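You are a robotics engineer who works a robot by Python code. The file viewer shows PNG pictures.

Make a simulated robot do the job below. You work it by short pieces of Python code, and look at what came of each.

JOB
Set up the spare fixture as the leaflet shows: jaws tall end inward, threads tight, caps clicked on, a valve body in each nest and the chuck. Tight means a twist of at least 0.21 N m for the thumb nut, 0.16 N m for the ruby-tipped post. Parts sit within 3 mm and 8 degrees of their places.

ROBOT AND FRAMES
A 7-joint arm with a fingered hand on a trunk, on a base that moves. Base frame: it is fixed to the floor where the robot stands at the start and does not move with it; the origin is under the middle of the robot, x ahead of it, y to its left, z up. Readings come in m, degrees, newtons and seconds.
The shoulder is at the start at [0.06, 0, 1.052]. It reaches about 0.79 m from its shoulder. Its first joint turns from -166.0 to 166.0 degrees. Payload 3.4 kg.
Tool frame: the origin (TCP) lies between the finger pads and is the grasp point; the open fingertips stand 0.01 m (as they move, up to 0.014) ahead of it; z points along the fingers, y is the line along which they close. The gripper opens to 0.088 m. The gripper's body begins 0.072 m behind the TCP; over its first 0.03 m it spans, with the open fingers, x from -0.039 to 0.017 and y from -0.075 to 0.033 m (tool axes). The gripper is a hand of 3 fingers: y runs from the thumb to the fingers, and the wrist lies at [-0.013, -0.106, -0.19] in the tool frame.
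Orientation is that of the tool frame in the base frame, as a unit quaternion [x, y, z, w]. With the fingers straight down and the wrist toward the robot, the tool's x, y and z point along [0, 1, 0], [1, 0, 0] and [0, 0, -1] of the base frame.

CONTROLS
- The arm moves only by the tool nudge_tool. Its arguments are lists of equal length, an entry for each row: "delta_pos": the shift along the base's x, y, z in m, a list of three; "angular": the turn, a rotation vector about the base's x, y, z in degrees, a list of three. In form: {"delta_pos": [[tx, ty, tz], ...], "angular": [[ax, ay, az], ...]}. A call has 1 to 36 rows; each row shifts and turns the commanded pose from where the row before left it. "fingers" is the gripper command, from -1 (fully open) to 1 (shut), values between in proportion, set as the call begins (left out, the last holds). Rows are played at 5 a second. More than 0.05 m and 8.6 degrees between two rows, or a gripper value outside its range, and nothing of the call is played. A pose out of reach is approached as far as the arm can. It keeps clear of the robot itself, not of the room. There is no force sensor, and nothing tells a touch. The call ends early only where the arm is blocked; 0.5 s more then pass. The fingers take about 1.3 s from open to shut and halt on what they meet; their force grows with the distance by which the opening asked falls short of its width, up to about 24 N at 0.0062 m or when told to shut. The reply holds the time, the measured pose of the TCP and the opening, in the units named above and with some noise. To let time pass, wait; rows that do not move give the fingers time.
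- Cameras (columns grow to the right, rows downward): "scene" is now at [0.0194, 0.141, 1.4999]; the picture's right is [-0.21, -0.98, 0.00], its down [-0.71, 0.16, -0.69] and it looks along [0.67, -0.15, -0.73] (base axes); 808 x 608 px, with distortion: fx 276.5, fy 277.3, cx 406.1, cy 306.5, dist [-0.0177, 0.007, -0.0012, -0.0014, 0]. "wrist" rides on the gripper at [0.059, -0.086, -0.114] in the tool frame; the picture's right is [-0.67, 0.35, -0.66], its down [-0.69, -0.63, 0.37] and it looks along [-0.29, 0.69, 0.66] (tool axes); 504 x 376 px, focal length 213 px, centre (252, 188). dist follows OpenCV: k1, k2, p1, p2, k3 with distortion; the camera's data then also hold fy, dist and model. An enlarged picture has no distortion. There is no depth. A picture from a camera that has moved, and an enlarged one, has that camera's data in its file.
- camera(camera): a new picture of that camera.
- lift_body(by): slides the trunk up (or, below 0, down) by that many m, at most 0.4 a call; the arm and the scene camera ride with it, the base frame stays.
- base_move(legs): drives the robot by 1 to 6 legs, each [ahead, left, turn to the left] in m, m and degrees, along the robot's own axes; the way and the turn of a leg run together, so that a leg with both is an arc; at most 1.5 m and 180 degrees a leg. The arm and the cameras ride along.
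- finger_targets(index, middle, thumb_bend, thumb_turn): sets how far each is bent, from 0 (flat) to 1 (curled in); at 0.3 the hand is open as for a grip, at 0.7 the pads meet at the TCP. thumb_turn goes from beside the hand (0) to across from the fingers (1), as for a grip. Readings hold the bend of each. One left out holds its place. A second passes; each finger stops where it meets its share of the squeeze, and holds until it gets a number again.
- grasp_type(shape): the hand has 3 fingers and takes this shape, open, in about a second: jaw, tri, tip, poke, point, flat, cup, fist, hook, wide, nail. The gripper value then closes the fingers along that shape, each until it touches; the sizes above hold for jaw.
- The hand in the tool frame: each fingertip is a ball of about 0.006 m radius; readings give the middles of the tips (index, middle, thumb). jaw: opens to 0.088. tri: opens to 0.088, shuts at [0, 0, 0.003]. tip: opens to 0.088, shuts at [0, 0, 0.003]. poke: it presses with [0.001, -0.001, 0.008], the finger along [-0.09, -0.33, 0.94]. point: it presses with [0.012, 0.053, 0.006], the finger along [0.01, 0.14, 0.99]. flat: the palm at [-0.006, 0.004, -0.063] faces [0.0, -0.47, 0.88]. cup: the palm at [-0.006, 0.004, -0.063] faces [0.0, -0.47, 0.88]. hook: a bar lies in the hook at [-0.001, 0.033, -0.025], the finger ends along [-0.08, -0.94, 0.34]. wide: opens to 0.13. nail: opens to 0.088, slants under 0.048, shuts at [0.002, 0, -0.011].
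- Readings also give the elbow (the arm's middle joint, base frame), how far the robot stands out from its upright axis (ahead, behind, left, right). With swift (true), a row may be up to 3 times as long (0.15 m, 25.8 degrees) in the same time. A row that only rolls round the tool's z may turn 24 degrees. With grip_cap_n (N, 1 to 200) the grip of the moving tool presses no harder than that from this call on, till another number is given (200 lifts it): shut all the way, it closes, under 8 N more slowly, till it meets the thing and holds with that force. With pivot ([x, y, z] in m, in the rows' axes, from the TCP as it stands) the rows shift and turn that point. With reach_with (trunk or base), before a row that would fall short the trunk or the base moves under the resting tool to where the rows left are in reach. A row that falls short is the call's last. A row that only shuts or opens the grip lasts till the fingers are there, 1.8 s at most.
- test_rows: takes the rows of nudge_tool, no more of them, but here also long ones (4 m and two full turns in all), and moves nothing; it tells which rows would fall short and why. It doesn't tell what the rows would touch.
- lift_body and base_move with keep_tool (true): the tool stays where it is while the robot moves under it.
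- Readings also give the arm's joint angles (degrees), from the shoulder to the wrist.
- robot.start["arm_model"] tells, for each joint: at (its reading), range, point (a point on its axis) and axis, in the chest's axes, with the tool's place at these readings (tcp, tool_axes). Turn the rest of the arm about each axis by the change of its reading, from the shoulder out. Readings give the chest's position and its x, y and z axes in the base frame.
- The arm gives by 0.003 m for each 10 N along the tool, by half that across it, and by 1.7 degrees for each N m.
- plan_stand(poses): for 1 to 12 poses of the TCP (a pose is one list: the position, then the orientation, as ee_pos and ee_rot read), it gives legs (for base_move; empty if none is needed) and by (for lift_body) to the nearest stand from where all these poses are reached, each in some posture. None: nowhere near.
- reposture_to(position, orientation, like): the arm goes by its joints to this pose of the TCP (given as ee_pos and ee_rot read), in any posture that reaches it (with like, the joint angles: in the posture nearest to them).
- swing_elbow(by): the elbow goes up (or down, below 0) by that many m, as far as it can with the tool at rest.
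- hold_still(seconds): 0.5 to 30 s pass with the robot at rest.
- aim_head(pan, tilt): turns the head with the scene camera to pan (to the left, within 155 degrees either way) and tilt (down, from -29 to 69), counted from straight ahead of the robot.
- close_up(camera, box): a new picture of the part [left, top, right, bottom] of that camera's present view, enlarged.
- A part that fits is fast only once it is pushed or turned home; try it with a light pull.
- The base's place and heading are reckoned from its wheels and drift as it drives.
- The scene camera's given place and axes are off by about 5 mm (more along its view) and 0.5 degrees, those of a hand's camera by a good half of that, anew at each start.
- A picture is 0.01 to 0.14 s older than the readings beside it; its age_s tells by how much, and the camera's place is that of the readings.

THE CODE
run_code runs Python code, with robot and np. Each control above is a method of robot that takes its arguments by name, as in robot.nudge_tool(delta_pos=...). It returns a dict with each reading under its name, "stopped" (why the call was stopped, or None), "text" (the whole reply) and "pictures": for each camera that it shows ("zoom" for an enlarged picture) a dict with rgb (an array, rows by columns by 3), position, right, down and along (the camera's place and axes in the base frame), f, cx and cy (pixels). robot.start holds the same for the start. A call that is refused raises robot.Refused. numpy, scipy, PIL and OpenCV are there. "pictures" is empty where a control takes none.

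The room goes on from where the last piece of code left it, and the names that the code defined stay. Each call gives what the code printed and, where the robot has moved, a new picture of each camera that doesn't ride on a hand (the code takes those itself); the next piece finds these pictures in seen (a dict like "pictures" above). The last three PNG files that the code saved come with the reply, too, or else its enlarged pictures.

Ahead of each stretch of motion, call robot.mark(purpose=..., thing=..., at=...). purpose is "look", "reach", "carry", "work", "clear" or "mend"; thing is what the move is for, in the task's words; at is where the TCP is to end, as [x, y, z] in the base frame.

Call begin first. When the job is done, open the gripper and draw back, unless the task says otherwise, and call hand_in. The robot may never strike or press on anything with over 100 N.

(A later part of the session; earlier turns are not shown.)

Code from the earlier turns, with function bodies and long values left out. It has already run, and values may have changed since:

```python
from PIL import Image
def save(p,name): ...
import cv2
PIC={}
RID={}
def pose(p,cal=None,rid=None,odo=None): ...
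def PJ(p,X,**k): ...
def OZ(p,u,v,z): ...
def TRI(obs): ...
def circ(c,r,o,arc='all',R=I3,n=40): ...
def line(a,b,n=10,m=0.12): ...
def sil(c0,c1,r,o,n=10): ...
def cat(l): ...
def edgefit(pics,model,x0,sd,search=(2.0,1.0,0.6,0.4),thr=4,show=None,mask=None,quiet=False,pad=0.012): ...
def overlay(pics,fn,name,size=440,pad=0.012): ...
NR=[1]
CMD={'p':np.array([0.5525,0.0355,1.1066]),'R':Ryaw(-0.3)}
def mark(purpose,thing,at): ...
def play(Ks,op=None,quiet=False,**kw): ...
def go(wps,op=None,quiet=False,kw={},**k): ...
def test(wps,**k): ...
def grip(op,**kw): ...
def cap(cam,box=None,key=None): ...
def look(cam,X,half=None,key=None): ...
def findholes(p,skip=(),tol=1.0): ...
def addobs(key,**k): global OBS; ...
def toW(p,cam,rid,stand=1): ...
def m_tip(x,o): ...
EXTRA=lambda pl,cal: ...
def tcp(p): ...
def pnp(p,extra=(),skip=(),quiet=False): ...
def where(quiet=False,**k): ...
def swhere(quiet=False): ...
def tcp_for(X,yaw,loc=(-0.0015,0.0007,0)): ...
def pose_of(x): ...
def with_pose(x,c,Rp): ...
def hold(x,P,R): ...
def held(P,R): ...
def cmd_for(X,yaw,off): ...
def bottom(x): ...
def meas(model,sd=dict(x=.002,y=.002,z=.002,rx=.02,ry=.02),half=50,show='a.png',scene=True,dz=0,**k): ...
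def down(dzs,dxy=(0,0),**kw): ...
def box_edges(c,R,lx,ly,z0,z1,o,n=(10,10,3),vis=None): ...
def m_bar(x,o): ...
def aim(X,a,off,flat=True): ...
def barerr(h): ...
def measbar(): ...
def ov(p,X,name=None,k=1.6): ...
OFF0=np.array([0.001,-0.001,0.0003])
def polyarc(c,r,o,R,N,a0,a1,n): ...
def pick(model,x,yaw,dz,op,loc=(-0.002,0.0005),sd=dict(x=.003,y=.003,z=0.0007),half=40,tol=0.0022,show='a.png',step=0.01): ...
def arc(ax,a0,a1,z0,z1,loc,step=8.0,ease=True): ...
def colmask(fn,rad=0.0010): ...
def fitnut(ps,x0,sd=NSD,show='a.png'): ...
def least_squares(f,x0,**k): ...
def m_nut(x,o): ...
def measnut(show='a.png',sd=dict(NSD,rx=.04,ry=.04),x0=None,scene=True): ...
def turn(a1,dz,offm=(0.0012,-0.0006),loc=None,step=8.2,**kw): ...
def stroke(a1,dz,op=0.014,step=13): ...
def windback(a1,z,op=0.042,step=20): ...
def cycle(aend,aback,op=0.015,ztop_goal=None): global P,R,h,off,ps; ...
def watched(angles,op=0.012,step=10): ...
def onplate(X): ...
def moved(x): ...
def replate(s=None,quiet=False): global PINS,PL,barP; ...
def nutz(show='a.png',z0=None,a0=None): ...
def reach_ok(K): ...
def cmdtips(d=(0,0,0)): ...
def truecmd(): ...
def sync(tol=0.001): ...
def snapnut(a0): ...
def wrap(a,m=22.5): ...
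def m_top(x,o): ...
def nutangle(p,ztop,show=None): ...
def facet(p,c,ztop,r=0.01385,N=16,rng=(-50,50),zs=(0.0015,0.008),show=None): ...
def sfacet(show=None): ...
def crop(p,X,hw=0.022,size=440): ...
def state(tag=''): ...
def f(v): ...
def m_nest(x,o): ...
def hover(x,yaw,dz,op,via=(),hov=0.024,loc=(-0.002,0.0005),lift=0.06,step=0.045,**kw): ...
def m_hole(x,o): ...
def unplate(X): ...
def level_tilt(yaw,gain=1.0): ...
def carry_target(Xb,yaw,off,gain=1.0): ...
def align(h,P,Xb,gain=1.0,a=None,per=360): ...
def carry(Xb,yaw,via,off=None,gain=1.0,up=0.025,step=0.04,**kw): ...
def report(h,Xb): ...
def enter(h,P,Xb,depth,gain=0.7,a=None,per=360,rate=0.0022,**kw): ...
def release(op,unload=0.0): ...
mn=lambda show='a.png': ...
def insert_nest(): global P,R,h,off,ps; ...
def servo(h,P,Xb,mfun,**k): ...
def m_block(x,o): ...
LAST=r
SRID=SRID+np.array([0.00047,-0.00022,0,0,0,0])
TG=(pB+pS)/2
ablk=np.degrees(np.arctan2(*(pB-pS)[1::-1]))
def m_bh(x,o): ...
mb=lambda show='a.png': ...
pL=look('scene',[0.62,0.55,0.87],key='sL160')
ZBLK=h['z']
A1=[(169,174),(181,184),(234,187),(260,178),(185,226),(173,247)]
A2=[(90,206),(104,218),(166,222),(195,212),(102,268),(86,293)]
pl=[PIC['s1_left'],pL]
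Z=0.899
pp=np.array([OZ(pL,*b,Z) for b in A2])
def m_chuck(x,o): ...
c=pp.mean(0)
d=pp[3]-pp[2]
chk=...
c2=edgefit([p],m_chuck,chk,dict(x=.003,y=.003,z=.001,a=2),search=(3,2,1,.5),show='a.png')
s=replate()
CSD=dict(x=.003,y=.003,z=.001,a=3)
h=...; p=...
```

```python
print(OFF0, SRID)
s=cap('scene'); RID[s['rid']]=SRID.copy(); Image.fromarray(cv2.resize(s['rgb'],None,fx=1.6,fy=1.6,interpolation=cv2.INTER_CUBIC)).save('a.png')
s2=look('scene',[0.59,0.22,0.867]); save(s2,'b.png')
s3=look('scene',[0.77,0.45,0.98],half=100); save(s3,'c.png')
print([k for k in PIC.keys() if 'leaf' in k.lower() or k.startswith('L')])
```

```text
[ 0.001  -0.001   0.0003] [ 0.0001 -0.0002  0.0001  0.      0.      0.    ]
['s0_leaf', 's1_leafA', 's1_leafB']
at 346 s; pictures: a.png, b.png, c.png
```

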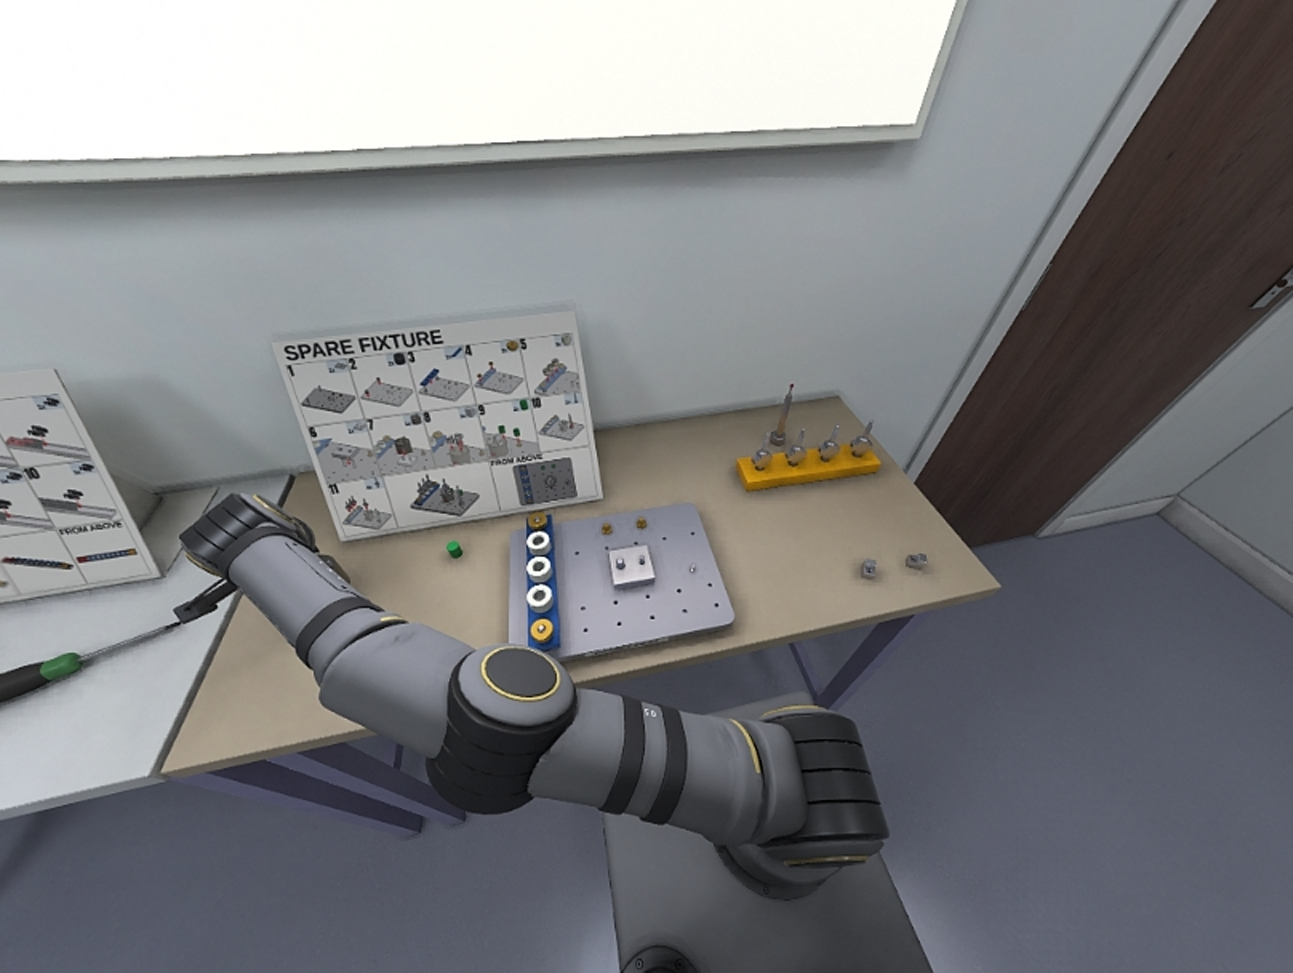

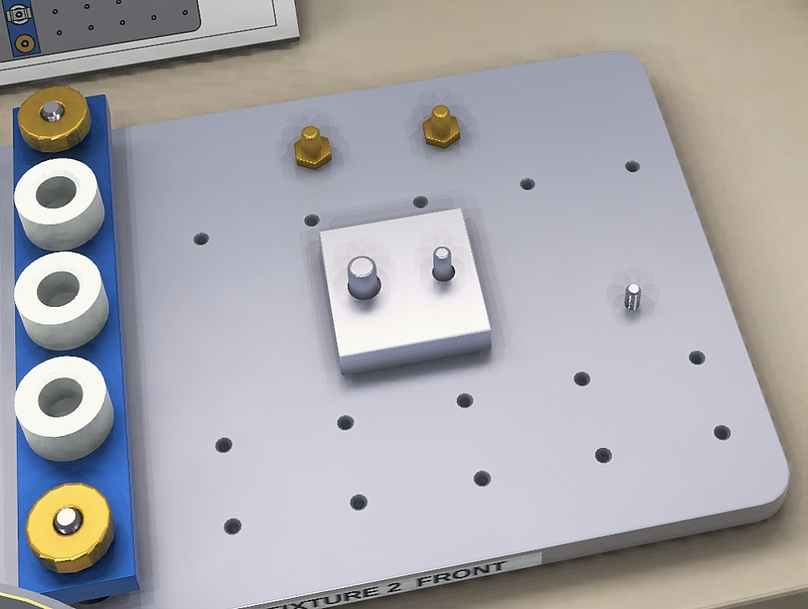

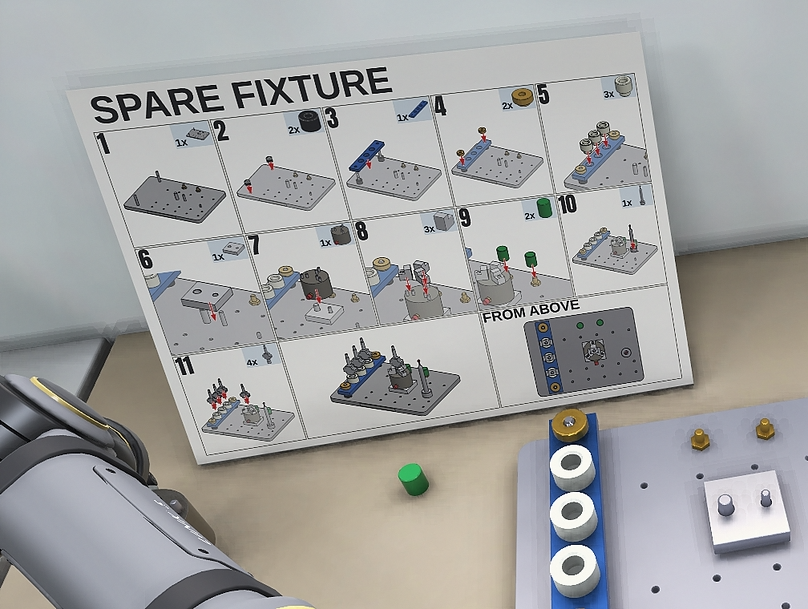

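```python
s=look('scene',[0.59,0.22,0.867],key='sP165'); RID[s['rid']]=SRID.copy()
s=look('scene',[0.675,0.21,0.875],half=20,key='sN165'); RID[s['rid']]=SRID.copy()
s=look('scene',[0.579,0.125,0.875],half=20,key='sS165'); RID[s['rid']]=SRID.copy()
AT=ablk-90
yawT=CMD['yaw']+wrap(AT-h['a'],360); print(yawT)
mark('carry','chuck',[TG[0],TG[1],0.914])
tg=carry(TG+[0,0,0.004],yawT,[([0.640,0.625,0.93],30),([0.61,0.50,0.972],55),([0.597,0.33,0.972],88)],gain=0.6,up=0.02)
if tg is not None:
    h,P,R,off,ps=meas(m_chuck,dict(x=.003,y=.003,z=.002,a=3,rx=.02,ry=.02),half=75,dz=0,search=(3,2,1,.5))
    report(h,TG); save(PIC['w%d'%NR[0]],'b.png')
```

```text
102.52147544446638
#166 t=349.5 P [0.59   0.2178 0.9277] yaw 102.4 err mm [ 1.  -2.5 -1. ] deg [ 0.28  0.15 -0.13] op 0.0503 q [ -63    9  -68  114   46   80 -124] chest z 0.971 
w166 holes 9 med 0.02 corr [ 0.75 -0.67 -0.73] [ 0.1   0.05 -0.02]
tcp [0.5905 0.2177 0.9273] off mm [ 1.46 -2.69 -1.38] deg [ 0.2   0.29 -0.04]
{'x': 0.59299, 'y': 0.21759, 'z': 0.93769, 'a': -1.21159, 'rx': 0.00522, 'ry': 0.04475} n [127, 171] inl 0.63
in hand mm [ -2.6   -0.46 -10.31]
ERR mm [-0.33  1.4  -1.33] tilt deg [0.3 2.6] a -1.2
at 349 s; pictures: scene, a.png, b.png
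```

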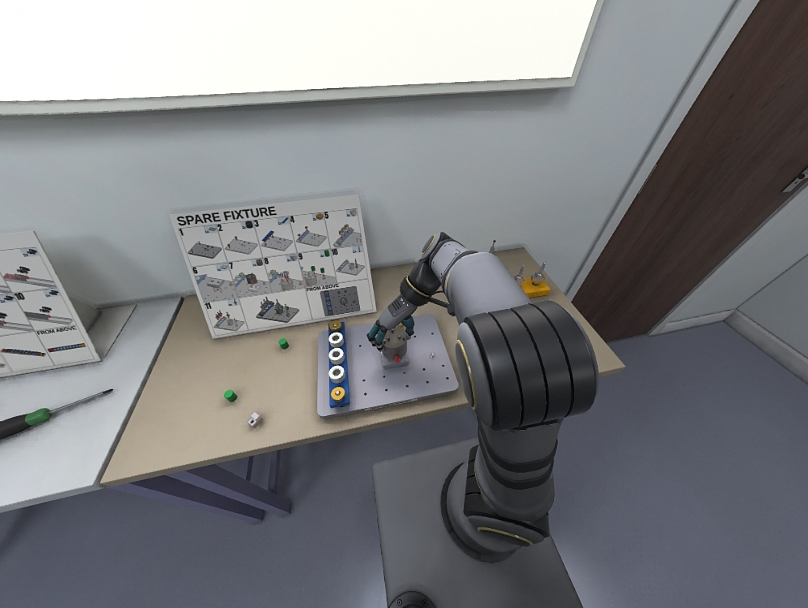

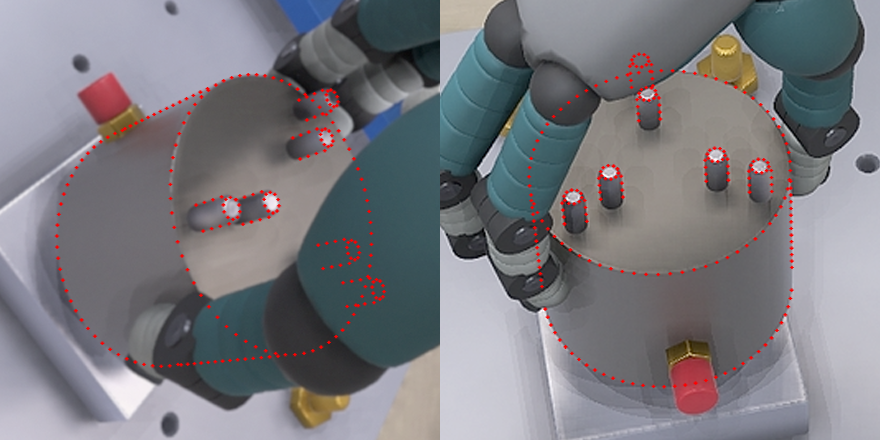

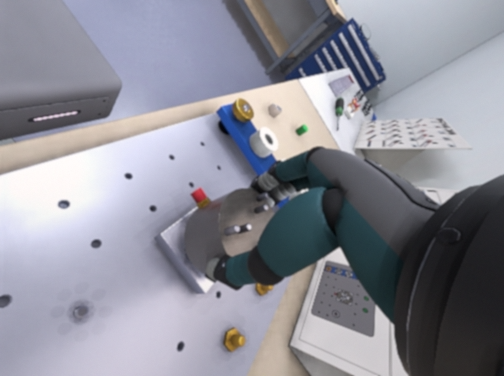

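```python
def handmask(p,X,uv,rad=0.0015):
    a=p['rgb'].astype(float); teal=(a[...,2]>a[...,0]+18)&(a[...,1]>a[...,0]+14)&(a[...,0]<120)
    k=max(2,int(rad*p['f']/np.linalg.norm(X.mean(0)-pose(p)[0])))
    g=cv2.morphologyEx(teal.astype(np.uint8),cv2.MORPH_OPEN,np.ones((3,3),np.uint8)); g=cv2.dilate(g,cv2.getStructuringElement(cv2.MORPH_ELLIPSE,(2*k+1,2*k+1)))
    i=np.clip(np.round(uv).astype(int),0,[g.shape[1]-1,g.shape[0]-1]); return g[i[:,1],i[:,0]]==0
sz=look('scene',[0.591,0.219,0.92],half=24); 
ps2=[ps[0],sz]
for sd in (dict(x=.003,y=.003,z=.002,a=3,rx=.02,ry=.02),dict(x=.003,y=.003,z=.002,a=3,rx=.02,ry=.02,r=.0005,h=.001,p1=.0005,p2=.0005,ph=.001,pr=.0003)):
    h2=edgefit(ps2,m_chuck,h,sd,search=(1.5,1,.5,.3),mask=handmask,thr=2.5); report(h2,TG)
overlay(ps2,lambda o:m_chuck(h2,o)[0],'a.png',size=760,pad=0.008)
for pp in ps2:
    h3=edgefit([pp],m_chuck,h2,dict(x=.003,y=.003,z=.002,a=3,rx=.02,ry=.02),search=(1,.5,.3),mask=handmask,thr=2.5); report(h3,TG)
```

```text
{'x': 0.59302, 'y': 0.21768, 'z': 0.93762, 'a': -1.20126, 'rx': 0.00576, 'ry': 0.0444} n [139, 188] inl 0.57
ERR mm [-0.37  1.29 -1.27] tilt deg [0.3 2.5] a -1.2
{'x': 0.59301, 'y': 0.21764, 'z': 0.93776, 'a': -1.31979, 'r': 0.02875, 'h': 0.04156, 'p1': 0.01356, 'p2': 0.02355, 'ph': 0.00975, 'pr': 0.00238, 'rx': 0.00529, 'ry': 0.04579} n [139, 188] inl 0.59
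ERR mm [-0.29  1.35 -1.14] tilt deg [0.3 2.6] a -1.3
{'x': 0.59299, 'y': 0.2176, 'z': 0.93785, 'a': -1.23097, 'rx': 0.00242, 'ry': 0.04496} n [141] inl 0.54
ERR mm [-0.31  1.51 -1.23] tilt deg [0.1 2.6] a -1.2
{'x': 0.59303, 'y': 0.21763, 'z': 0.93772, 'a': -1.40317, 'rx': 0.00612, 'ry': 0.0456} n [188] inl 0.62
ERR mm [-0.32  1.33 -1.1 ] tilt deg [0.4 2.6] a -1.4
at 349 s; pictures: a.png
```

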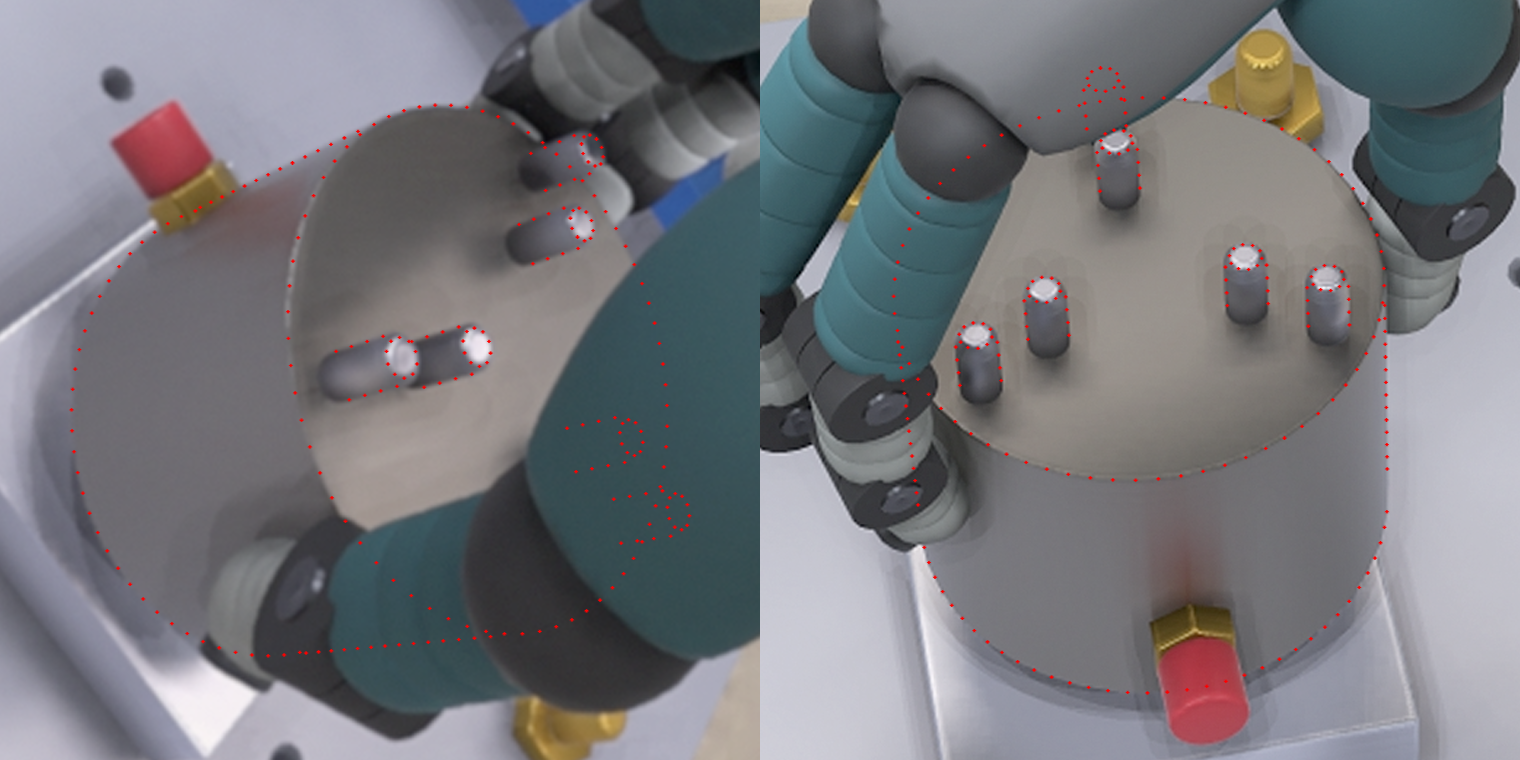

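```python
CS2=dict(x=.003,y=.003,z=.002,a=3,rx=.02,ry=.02)
mf=lambda: meas(m_chuck,CS2,half=75,search=(2,1,.5,.3),mask=handmask,thr=2.5)
hold(h2,P,R)
h,P=servo(h2,P,TG,mf,a=AT,gain=0.9,tol=0.0005,ht=0.0013,atol=0.6,n=2)
```

```text
in hand mm [ -2.63  -0.42 -10.38]
align d mm [-1.57  1.49  0.11] tilt [-0.27 -2.36] dyaw 0.19
w167 holes 9 med 0.05 corr [ 1.16 -0.42 -0.85] [ 0.02  0.01 -0.  ]
tcp [0.589  0.2198 0.9275] off mm [ 1.5  -2.13 -1.3 ] deg [0.33 0.42 0.33]
{'x': 0.59107, 'y': 0.21981, 'z': 0.93797, 'a': -0.75325, 'rx': 0.00095, 'ry': 0.00933} n [142, 177] inl 0.58
in hand mm [ -2.65  -0.37 -10.31]
ERR mm [ 0.13 -0.64 -1.31] tilt deg [0.1 0.5] a -0.8
align d mm [ 0.13 -0.62 -0.01] tilt [-0. -0.] dyaw -0.38
w168 holes 9 med 0.03 corr [ 0.25 -0.79 -0.66] [0.04 0.07 0.01]
tcp [0.5884 0.2195 0.9276] off mm [ 0.76 -1.78 -1.2 ] deg [0.29 0.4  0.18]
{'x': 0.59049, 'y': 0.21954, 'z': 0.93802, 'a': -1.31425, 'rx': 0.00055, 'ry': 0.01084} n [141, 175] inl 0.60
in hand mm [ -2.68  -0.35 -10.27]
ERR mm [ 0.77 -0.35 -1.36] tilt deg [0.  0.6] a -1.3
at 351 s; pictures: scene, a.png
```

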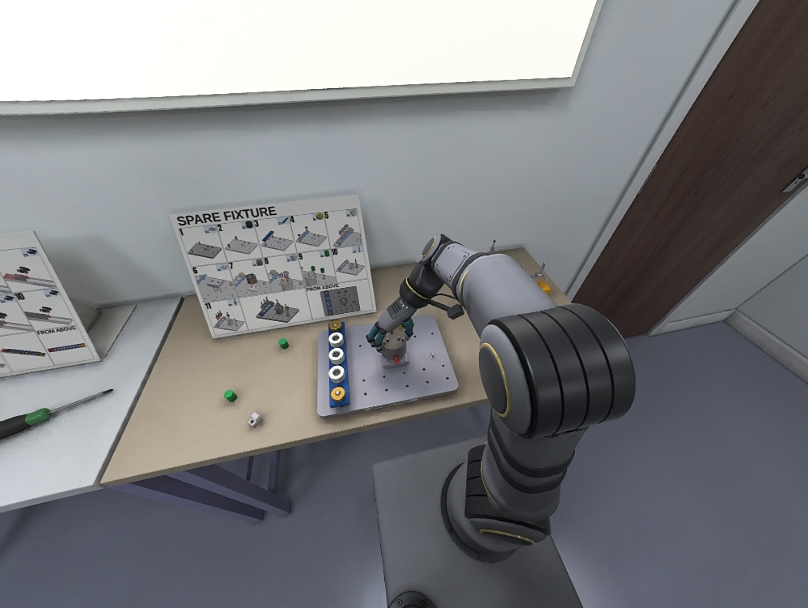

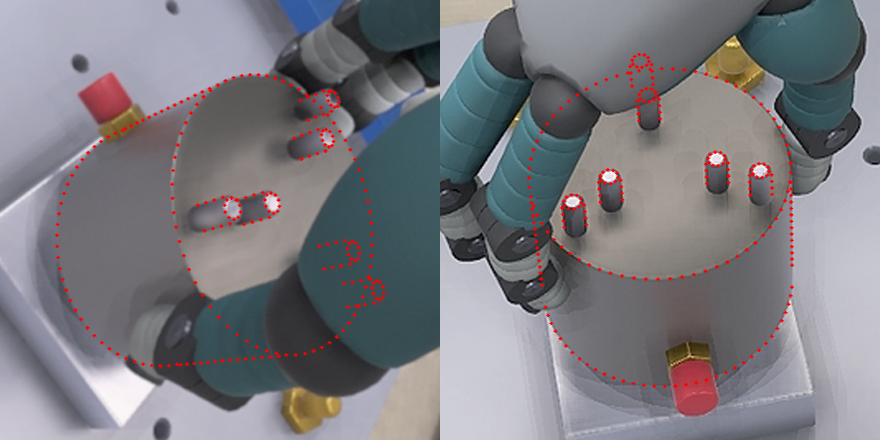

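```python
down([0.001,0.0025,0.0045,0.0065],dxy=(0.0006,-0.0002))
h,P,R,off,ps=mf(); report(h,TG)
```

```text
#169 t=352.1 P [0.5886 0.2192 0.923 ] yaw 102.4 err mm [ 0.4 -1.9  0.7] deg [0.31 0.41 0.06] op 0.0502 q [ -65    6  -68  116   44   76 -124] chest z 0.971 
w169 holes 7 med 0.05 corr [ 0.85 -0.9   0.2 ] [0.07 0.06 0.04]
tcp [0.5886 0.2194 0.9218] off mm [ 0.39 -1.62 -0.48] deg [0.29 0.42 0.17]
{'x': 0.591, 'y': 0.21957, 'z': 0.93226, 'a': -0.78456, 'rx': -0.00238, 'ry': 0.01384} n [142, 169] inl 0.60
in hand mm [ -2.96  -0.33 -10.27]
ERR mm [ 0.39 -0.26  4.4 ] tilt deg [-0.1  0.8] a -0.8
at 352 s; pictures: scene, a.png
```

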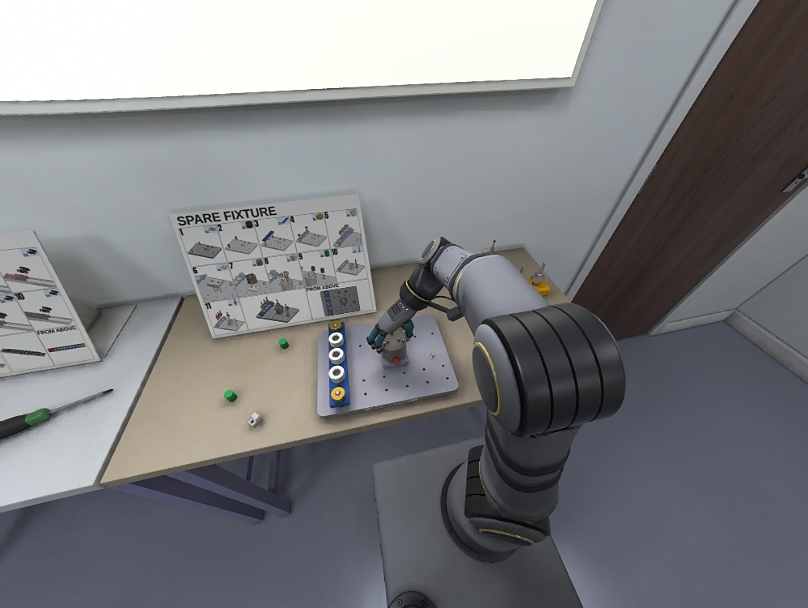

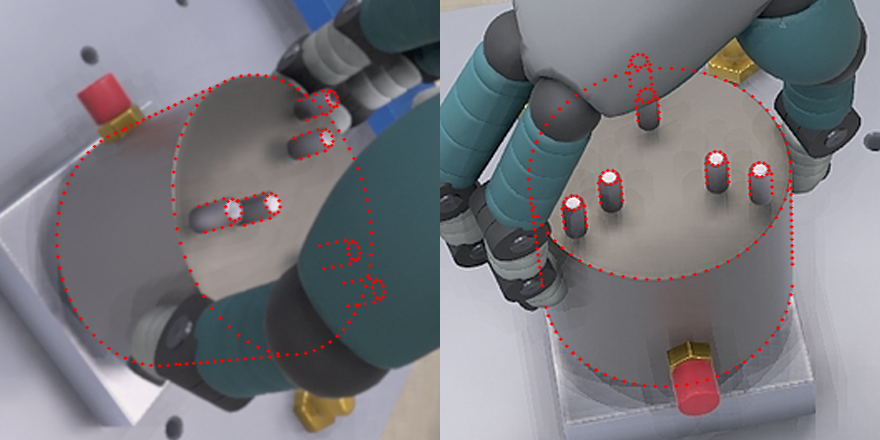

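```python
mark('work','chuck',[TG[0],TG[1],0.912])
down([0.003,0.007,0.010,0.012])
h,P,R,off,ps=mf(); report(h,[TG[0],TG[1],ZBLK])
```

```text
#170 t=353.4 P [0.589  0.2214 0.913 ] yaw 102.5 err mm [0.8 0.3 2.7] deg [0.45 0.33 0.18] op 0.0499 q [ -64    8  -67  117   46   76 -126] chest z 0.9711 
w170 holes 9 med 0.03 corr [ 0.14 -0.65 -0.79] [0.08 0.06 0.03]
tcp [0.5891 0.22   0.9125] off mm [ 0.9  -1.11  2.2 ] deg [0.3  0.38 0.21]
{'x': 0.591, 'y': 0.21993, 'z': 0.92351, 'a': -1.0447, 'rx': -0.00073, 'ry': 0.00057} n [149, 172] inl 0.60
in hand mm [ -2.48  -0.38 -10.87]
ERR mm [-0.17 -0.69  0.14] tilt deg [-0.  0.] a -1.0
at 353 s; pictures: scene, a.png
```

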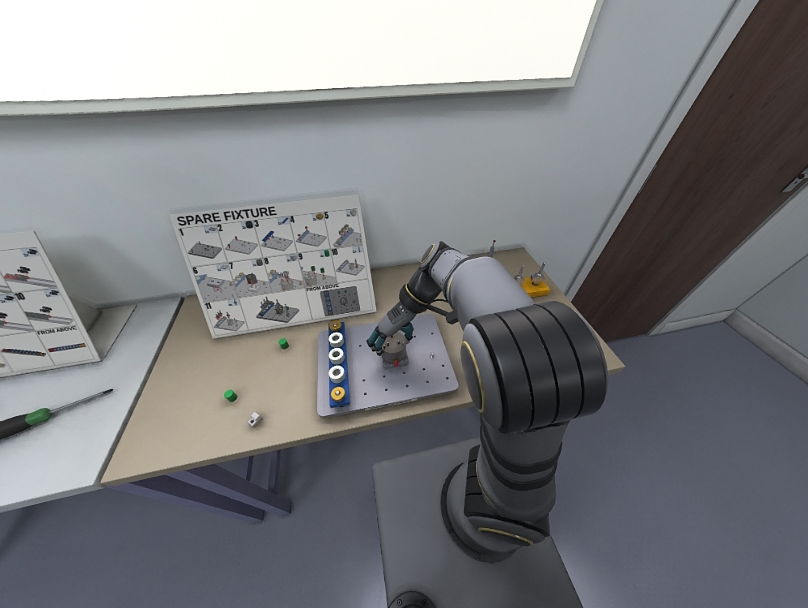

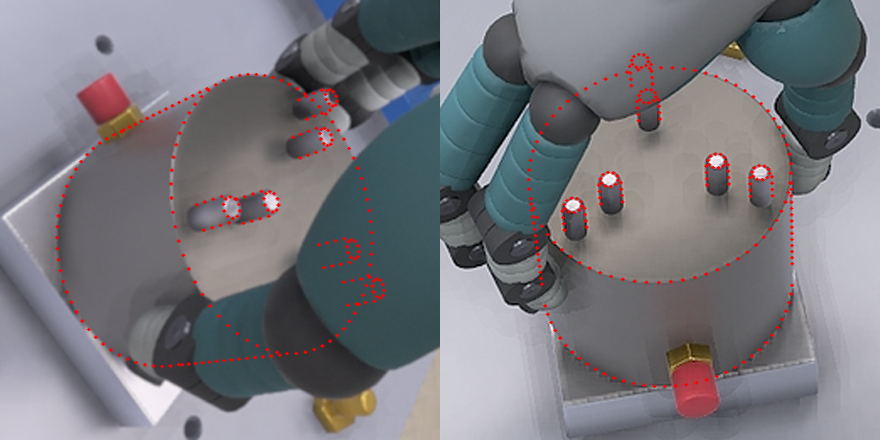

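```python
CH=dict(h); CH0=unplate(pose_of(h)[0])
s=look('scene',[0.51,0.51,0.86],half=14,key='sJ1_170'); RID[s['rid']]=SRID.copy(); save(s,'a.png')
for k in ['s1_left','sL160','s11_right']:
    p=PIC[k]; print(k,p['rgb'].shape,p['f'],pose(p)[0])
tiles=[crop(PIC['s11_right'],[0.52,-0.125,0.86],0.025,500),crop(PIC['s11_right'],[0.515,-0.20,0.86],0.025,500),crop(PIC['s1_left'],[0.51,0.51,0.86],0.025,500)]
Image.fromarray(np.hstack(tiles)).save('b.png')
s=look('scene',[0.80,0.44,0.945],half=30); save(s,'c.png')
print(list(PIC.keys())[-60:])
```

```text
s1_left (609, 808, 3) 1637.0 [0.1866 0.3047 1.4984]
sL160 (609, 808, 3) 1623.5 [0.237  0.2657 1.4172]
s11_right (609, 808, 3) 1625.5 [0.1869 0.3046 1.4183]
['s136_plate', 'w137', 's137_plate', 'w138', 's138_plate', 'w139', 's139_plate', 'w141', 'wV141', 'wB141', 'sV141', 'w142', 'w143', 'wV143', 'w144', 's144_plate', 'w145', 's145_plate', 'w146', 's146_plate', 'w147', 's147_plate', 'sP150', 'w151', 'sV151', 'wP151', 'w152', 'w153', 'w154', 'w155', 's155_plate', 'w156', 's156_plate', 'w157', 's157_plate', 'w158', 's158_plate', 'w159', 's159_plate', 'w160', 's160_plate', 'sL160', 'w162', 'w163', 'w164', 'w165', 'sP165', 'sN165', 'sS165', 'w166', 's166_plate', 'w167', 's167_plate', 'w168', 's168_plate', 'w169', 's169_plate', 'w170', 's170_plate', 'sJ1_170']
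at 353 s; pictures: a.png, b.png, c.png
```

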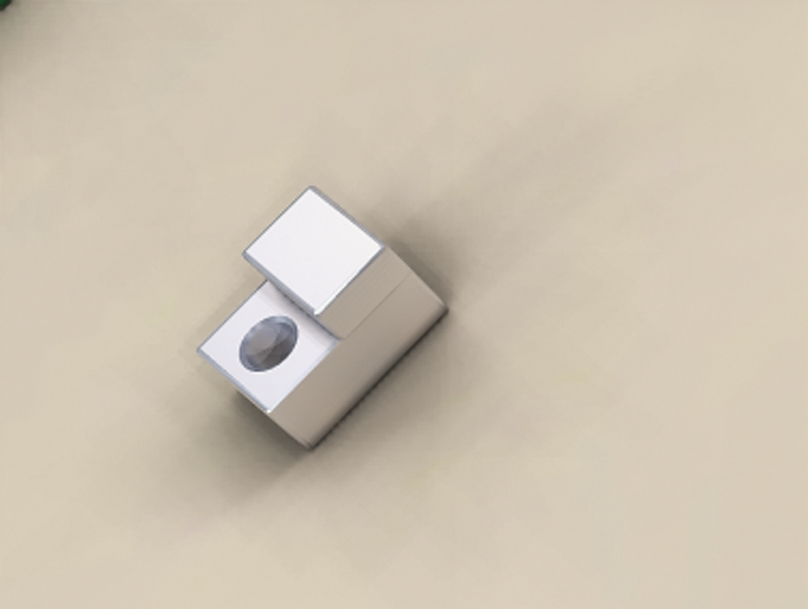

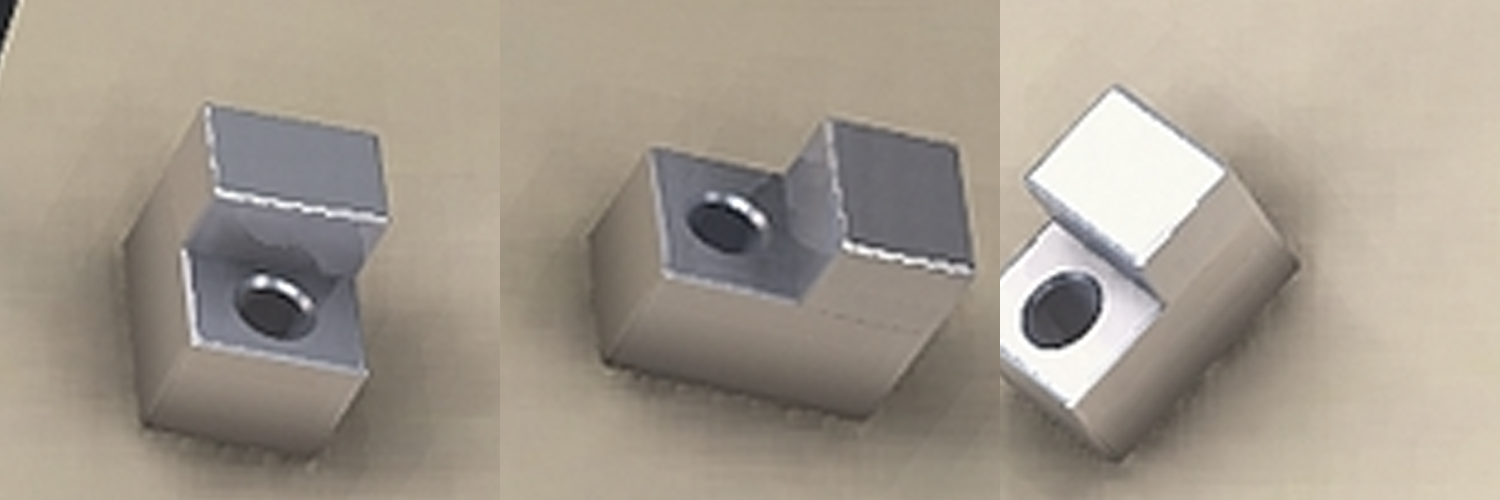

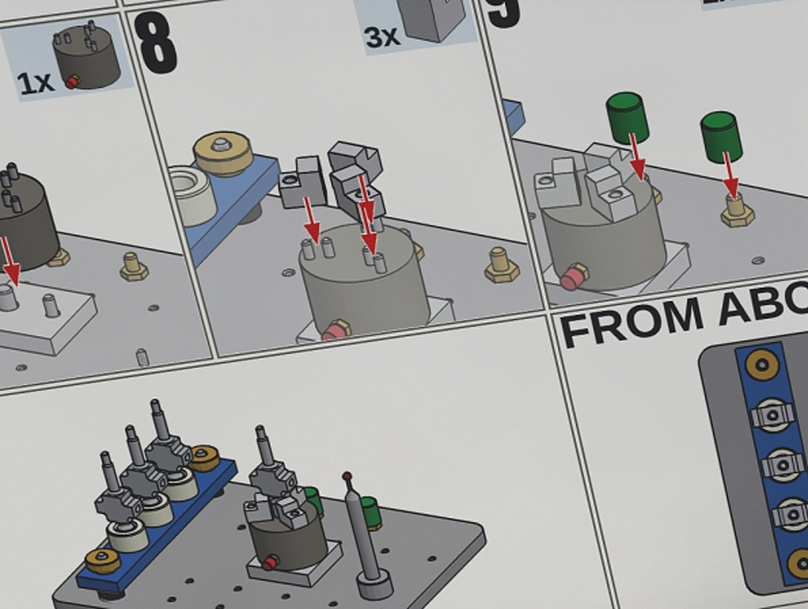

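```python
LX={}
def m_jaw(x,o):
    c,R=pose_of(x); LX['x']=x; L,W,H_,hs,Lt=x['L'],x['W'],x['h'],x['hs'],x['Lt']
    prof=[(-L/2,-H_),(L/2,-H_),(L/2,hs-H_),(-L/2+Lt,hs-H_),(-L/2+Lt,0),(-L/2,0)]
    Wp=lambda q,s: c+R@np.array([q[0],s*W/2,q[1]]); l=[]
    for i in range(6):
        a,b=prof[i],prof[(i+1)%6]
        for s in(1,-1): l.append(line(Wp(a,s),Wp(b,s),12 if i==0 else 8,0.12))
        l.append(line(Wp(a,1),Wp(a,-1),8,0.12))
    l.append(circ(c+R@np.array([x['d'],0,hs-H_]),x['rh'],o,'all',R,24))
    return cat(l)
def raybox(X,o,c,R,lo,hi):
    a=(X-c)@R; d=(o-X)@R; d=np.where(np.abs(d)<1e-12,1e-12,d); t0=(np.array(lo)-a)/d; t1=(np.array(hi)-a)/d
    tn=np.minimum(t0,t1).max(1); tf=np.maximum(t0,t1).min(1); return (tf>tn)&(tf>0)
def jawvis(p,X,uv=None):
    x=LX['x']; c,R=pose_of(x); o=pose(p)[0]; e=0.0002; L,W,H_,hs,Lt=x['L'],x['W'],x['h'],x['hs'],x['Lt']
    return ~(raybox(X,o,c,R,[-L/2+e,-W/2+e,-H_+e],[L/2-e,W/2-e,hs-H_-e])|raybox(X,o,c,R,[-L/2+e,-W/2+e,-H_+e],[-L/2+Lt-e,W/2-e,-e]))
def showjaw(ps,x,name,size=500,pad=0.008):
    def fn(o):
        X=m_jaw(x,o)[0]; p=min(ps,key=lambda p:np.linalg.norm(pose(p)[0]-o)); return X[jawvis(p,X)]
    overlay(ps,fn,name,size=size,pad=pad)
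p=PIC['sJ1_170']
# corners by hand
bA=OZ(p,312,449,0.85); bB=OZ(p,448,311,0.85); print(bA,bB,np.linalg.norm(bA-bB))
def heightat(p,b,uv):
    zs=np.linspace(0.85,0.89,401); e=[np.linalg.norm(PJ(p,[b[0],b[1],z])-uv) for z in zs]; return zs[np.argmin(e)],min(e)
z1=heightat(p,bA,[269,411]); z2=heightat(p,bB,[385,247]); print(z1,z2)
T=[OZ(p,*q,z2[0]) for q in[(313,186),(385,247),(316,315),(243,255)]]; print(np.array(T),[np.linalg.norm(T[i]-T[i-1]) for i in range(4)])
ho=OZ(p,268.5,343,z1[0]); print(ho)
u=(bA-bB)/np.linalg.norm(bA-bB); c=(T[0]+T[1])/2+u*np.linalg.norm(bA-bB)/2
J1=dict(x=c[0],y=c[1],z=z2[0],a=np.degrees(np.arctan2(u[1],u[0])),L=np.linalg.norm(bA-bB),W=np.linalg.norm(T[0]-T[1]),h=z2[0]-0.85,hs=z1[0]-0.85,Lt=np.linalg.norm(T[1]-T[2]),d=(ho-c)@u,rh=0.0037); print(J1)
SH=dict(L=.001,W=.001,h=.001,hs=.001,Lt=.001,d=.001,rh=.0005)
J1=edgefit([p,PIC['sL160']],m_jaw,J1,dict(x=.002,y=.002,z=.0005,a=3,**SH),search=(1,.6,.4),mask=jawvis)
showjaw([p,PIC['sL160'],PIC['s1_left']],J1,'a.png')
```

```text
[0.4976 0.5233 0.85  ] [0.5119 0.5087 0.85  ] 0.020492356659958355
(np.float64(0.8631), np.float64(0.34321721232044783)) (np.float64(0.8707), np.float64(1.4381339223217435))
[[0.5223 0.5186 0.8707]
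 [0.5121 0.5086 0.8707]
 [0.5051 0.5158 0.8707]
 [0.515  0.5259 0.8707]] [np.float64(0.01031875710961157), np.float64(0.01427511825727852), np.float64(0.010074495708967682), np.float64(0.014125262212699446)]
[0.5065 0.5246 0.8631]
{'x': np.float64(0.5100087382798788), 'y': np.float64(0.5209092251271017), 'z': np.float64(0.8707), 'a': np.float64(134.40277529089343), 'L': np.float64(0.020492356659958355), 'W': np.float64(0.01427511825727852), 'h': np.float64(0.02070000000000005), 'hs': np.float64(0.0131), 'Lt': np.float64(0.010074495708967682), 'd': np.float64(0.005146222242527783), 'rh': 0.0037}
{'x': 0.51021, 'y': 0.52097, 'z': 0.87071, 'a': 133.56998, 'L': 0.02086, 'W': 0.01421, 'h': 0.02051, 'hs': 0.01239, 'Lt': 0.0102, 'd': 0.00531, 'rh': 0.00342} n [154, 123] inl 0.73
at 353 s; pictures: a.png
```

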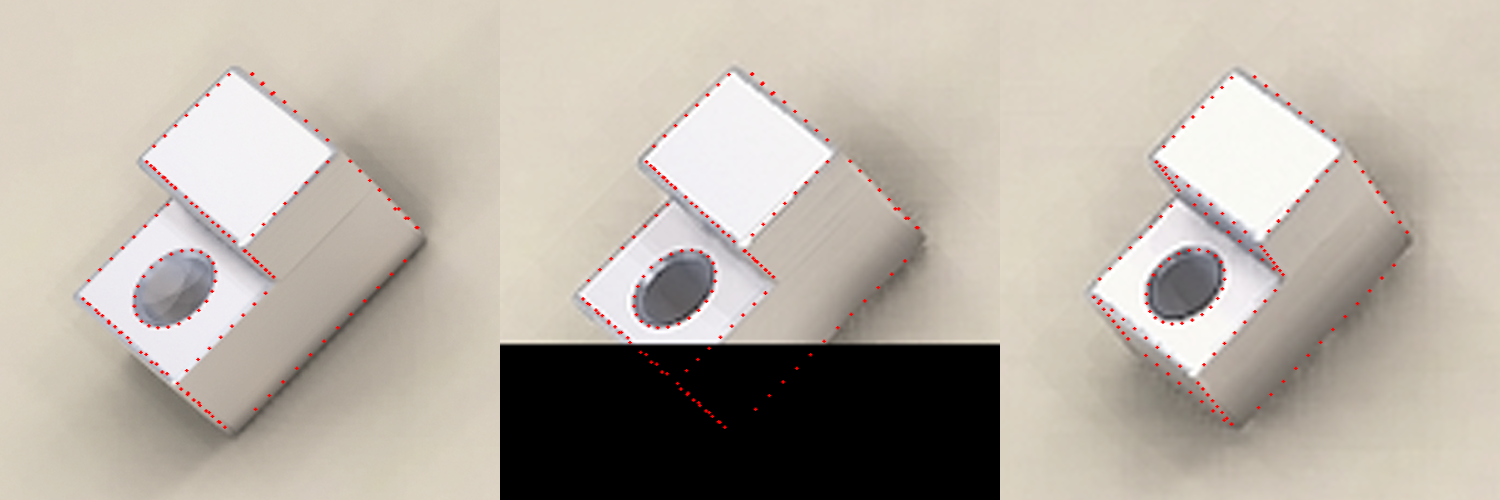

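```python
JS=dict(L=0.0206,W=0.0144,h=0.0206,hs=0.0124,Lt=0.0103,d=0.00515,rh=0.0034)
JSD=dict(x=.003,y=.003,z=.0005,a=3)
p=PIC['s11_right']
def uncrop(p,X,hw,size,q):
    uv=PJ(p,X); k=size/(2*hw*p['f']/np.linalg.norm(np.array(X)-pose(p)[0])); return (np.array(q,float)-size/2)/k+uv
def jaw_from(p,X,hw,size,top,hole,zt=0.8706):
    T=np.array([OZ(p,*uncrop(p,X,hw,size,q),zt) for q in top]); ho=OZ(p,*uncrop(p,X,hw,size,hole),zt-0.0082)
    ct=T.mean(0); u=(ho-ct)[:2]; u/=np.linalg.norm(u); c=(ct+ho)/2
    return dict(x=c[0],y=c[1],z=zt,a=np.degrees(np.arctan2(u[1],u[0])),**JS)
J2=jaw_from(p,[0.52,-0.125,0.86],0.025,500,[(208,105),(378,133),(388,218),(217,192)],(276,305))
J3=jaw_from(p,[0.515,-0.20,0.86],0.025,500,[(331,120),(459,146),(473,272),(344,245)],(228,223))
J2=edgefit([p],m_jaw,J2,dict(JSD,a=6),search=(1.5,1,.6,.4),mask=jawvis); showjaw([p],J2,'a.png')
J3=edgefit([p],m_jaw,J3,dict(JSD,a=6),search=(1.5,1,.6,.4),mask=jawvis); showjaw([p],J3,'b.png')
J1.update(JS); J1=edgefit([PIC['sJ1_170']],m_jaw,J1,JSD,search=(1,.6,.4),mask=jawvis)
print([j['range'] for j in robot.start['arm_model']['joints']] if 'joints' in robot.start['arm_model'] else robot.start['arm_model'])
print(LAST['fingertips'],LAST['elbow'])
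```

```text
{'x': 0.51704, 'y': -0.12414, 'z': 0.87061, 'a': 153.89762} n [122] inl 0.70
{'x': 0.5141, 'y': -0.20231, 'z': 0.87042, 'a': 59.712} n [124] inl 0.63
{'x': 0.51013, 'y': 0.52115, 'z': 0.87072, 'a': 132.96817} n [151] inl 0.53
{'at': [20.66, -19.96, -8.73, 118.15, 18.88, 50.19, -37.79], 'range': [[-164.0, 164.0], [-84.0, 118.0], [-147.0, 147.0], [2.0, 147.0], [-164.0, 164.0], [-115.0, 115.0], [-172.0, 172.0]], 'point': [[0.0606, -0.0004, -0.1532], [0.0607, -0.0004, 0.0003], [0.0358, 0.009, 0.0738], [0.0057, 0.0147, 0.2567], [0.0957, -0.036, 0.2759], [0.2794, -0.1355, 0.2449], [0.3215, -0.1355, 0.189]], 'axis': [[-0.0007, 0.0004, -1.0], [0.3529, 0.9357, 0.0001], [-0.3187, 0.1201, 0.9402], [0.4823, 0.8745, 0.0518], [0.8698, -0.471, -0.1468], [0.49, 0.7899, 0.3687], [0.6013, 0.0, -0.7991]], 'slides': [False, False, False, False, False, False, False], 'tcp': [0.3852, -0.1228, 0.055], 'tool_axes': [[0.0005, 1.0, 0.0003], [1.0, -0.0005, -0.0007], [-0.0007, 0.0003, -1.0]]}
[[0.0044, 0.0315, 0.003], [-0.0094, 0.031, 0.0032], [0.0003, -0.0332, 0.0033]] [0.3598, 0.0301, 1.2266]
at 353 s; pictures: a.png, b.png
```

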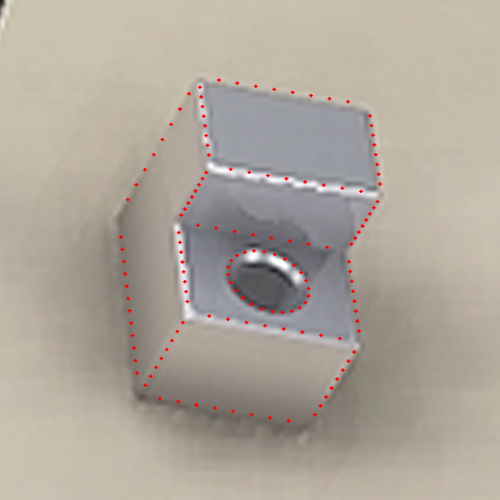

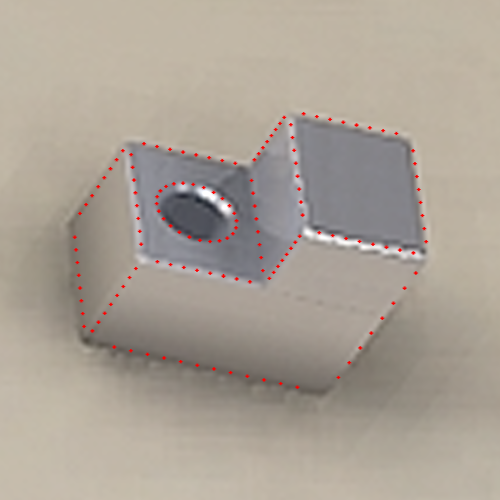

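```python
mark('clear','chuck',[0.589,0.221,0.965])
release(0.072,unload=0.002)
go([(CMD['p']+[0,0,0.045],CMD['yaw'],np.zeros(2))],step=0.03)
ZG=0.8625; DZJ=ZG-J1['z']
mark('reach','jaw',[J1['x'],J1['y'],ZG])
tg=hover(J1,J1['a']-90,DZJ,0.034,via=[([0.565,0.34,0.965],80)],hov=0.024,loc=(-0.002,0.0005),lift=0.065)
P,R,off=where(); pw=look('wrist',[J1['x'],J1['y'],0.86],half=40,key='wJ1'); sc=look('scene',[J1['x'],J1['y'],0.86],half=20); RID[sc['rid']]=SRID.copy()
J1b=edgefit([pw],m_jaw,J1,JSD,search=(3,2,1,.5),mask=lambda p,X,uv: jawvis(p,X)&handmask(p,X,uv))
showjaw([pw,sc],J1b,'a.png',pad=0.02)
s=look('scene',[0.517,-0.163,0.86],key='sJ23'); RID[s['rid']]=SRID.copy(); save(s,'b.png')
s=look('scene',[0.59,0.22,0.90],key='sC172'); RID[s['rid']]=SRID.copy(); save(s,'c.png')
```

```text
#171 t=355.0 P [0.5889 0.2205 0.9115] yaw 102.5 err mm [ 0.7 -0.5 -0.8] deg [0.45 0.33 0.18] op 0.0726 q [ -64    8  -67  117   46   75 -126] chest z 0.971 
#172 t=356.2 P [0.5892 0.2212 0.9553] yaw 102.5 err mm [ 1.   0.1 -2. ] deg [0.22 0.06 0.17] op 0.0726 q [ -64    6  -67  110   41   83 -117] chest z 0.971 
#173 t=358.6 P [0.5078 0.5253 0.8856] yaw 43.1 err mm [ 0.4  2.1 -0.6] deg [ 0.28 -0.3   0.1 ] op 0.0344 q [-77  11 -14 113 -26  22  42] chest z 0.971 
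no holes w173
tcp [0.5071 0.5253 0.8842] off mm [-0.34  2.   -1.99] deg [ 0.25 -0.3   0.17]
{'x': 0.51132, 'y': 0.52258, 'z': 0.86838, 'a': 133.83998} n [123] inl 0.63
at 359 s; pictures: scene, a.png, b.png, c.png
```

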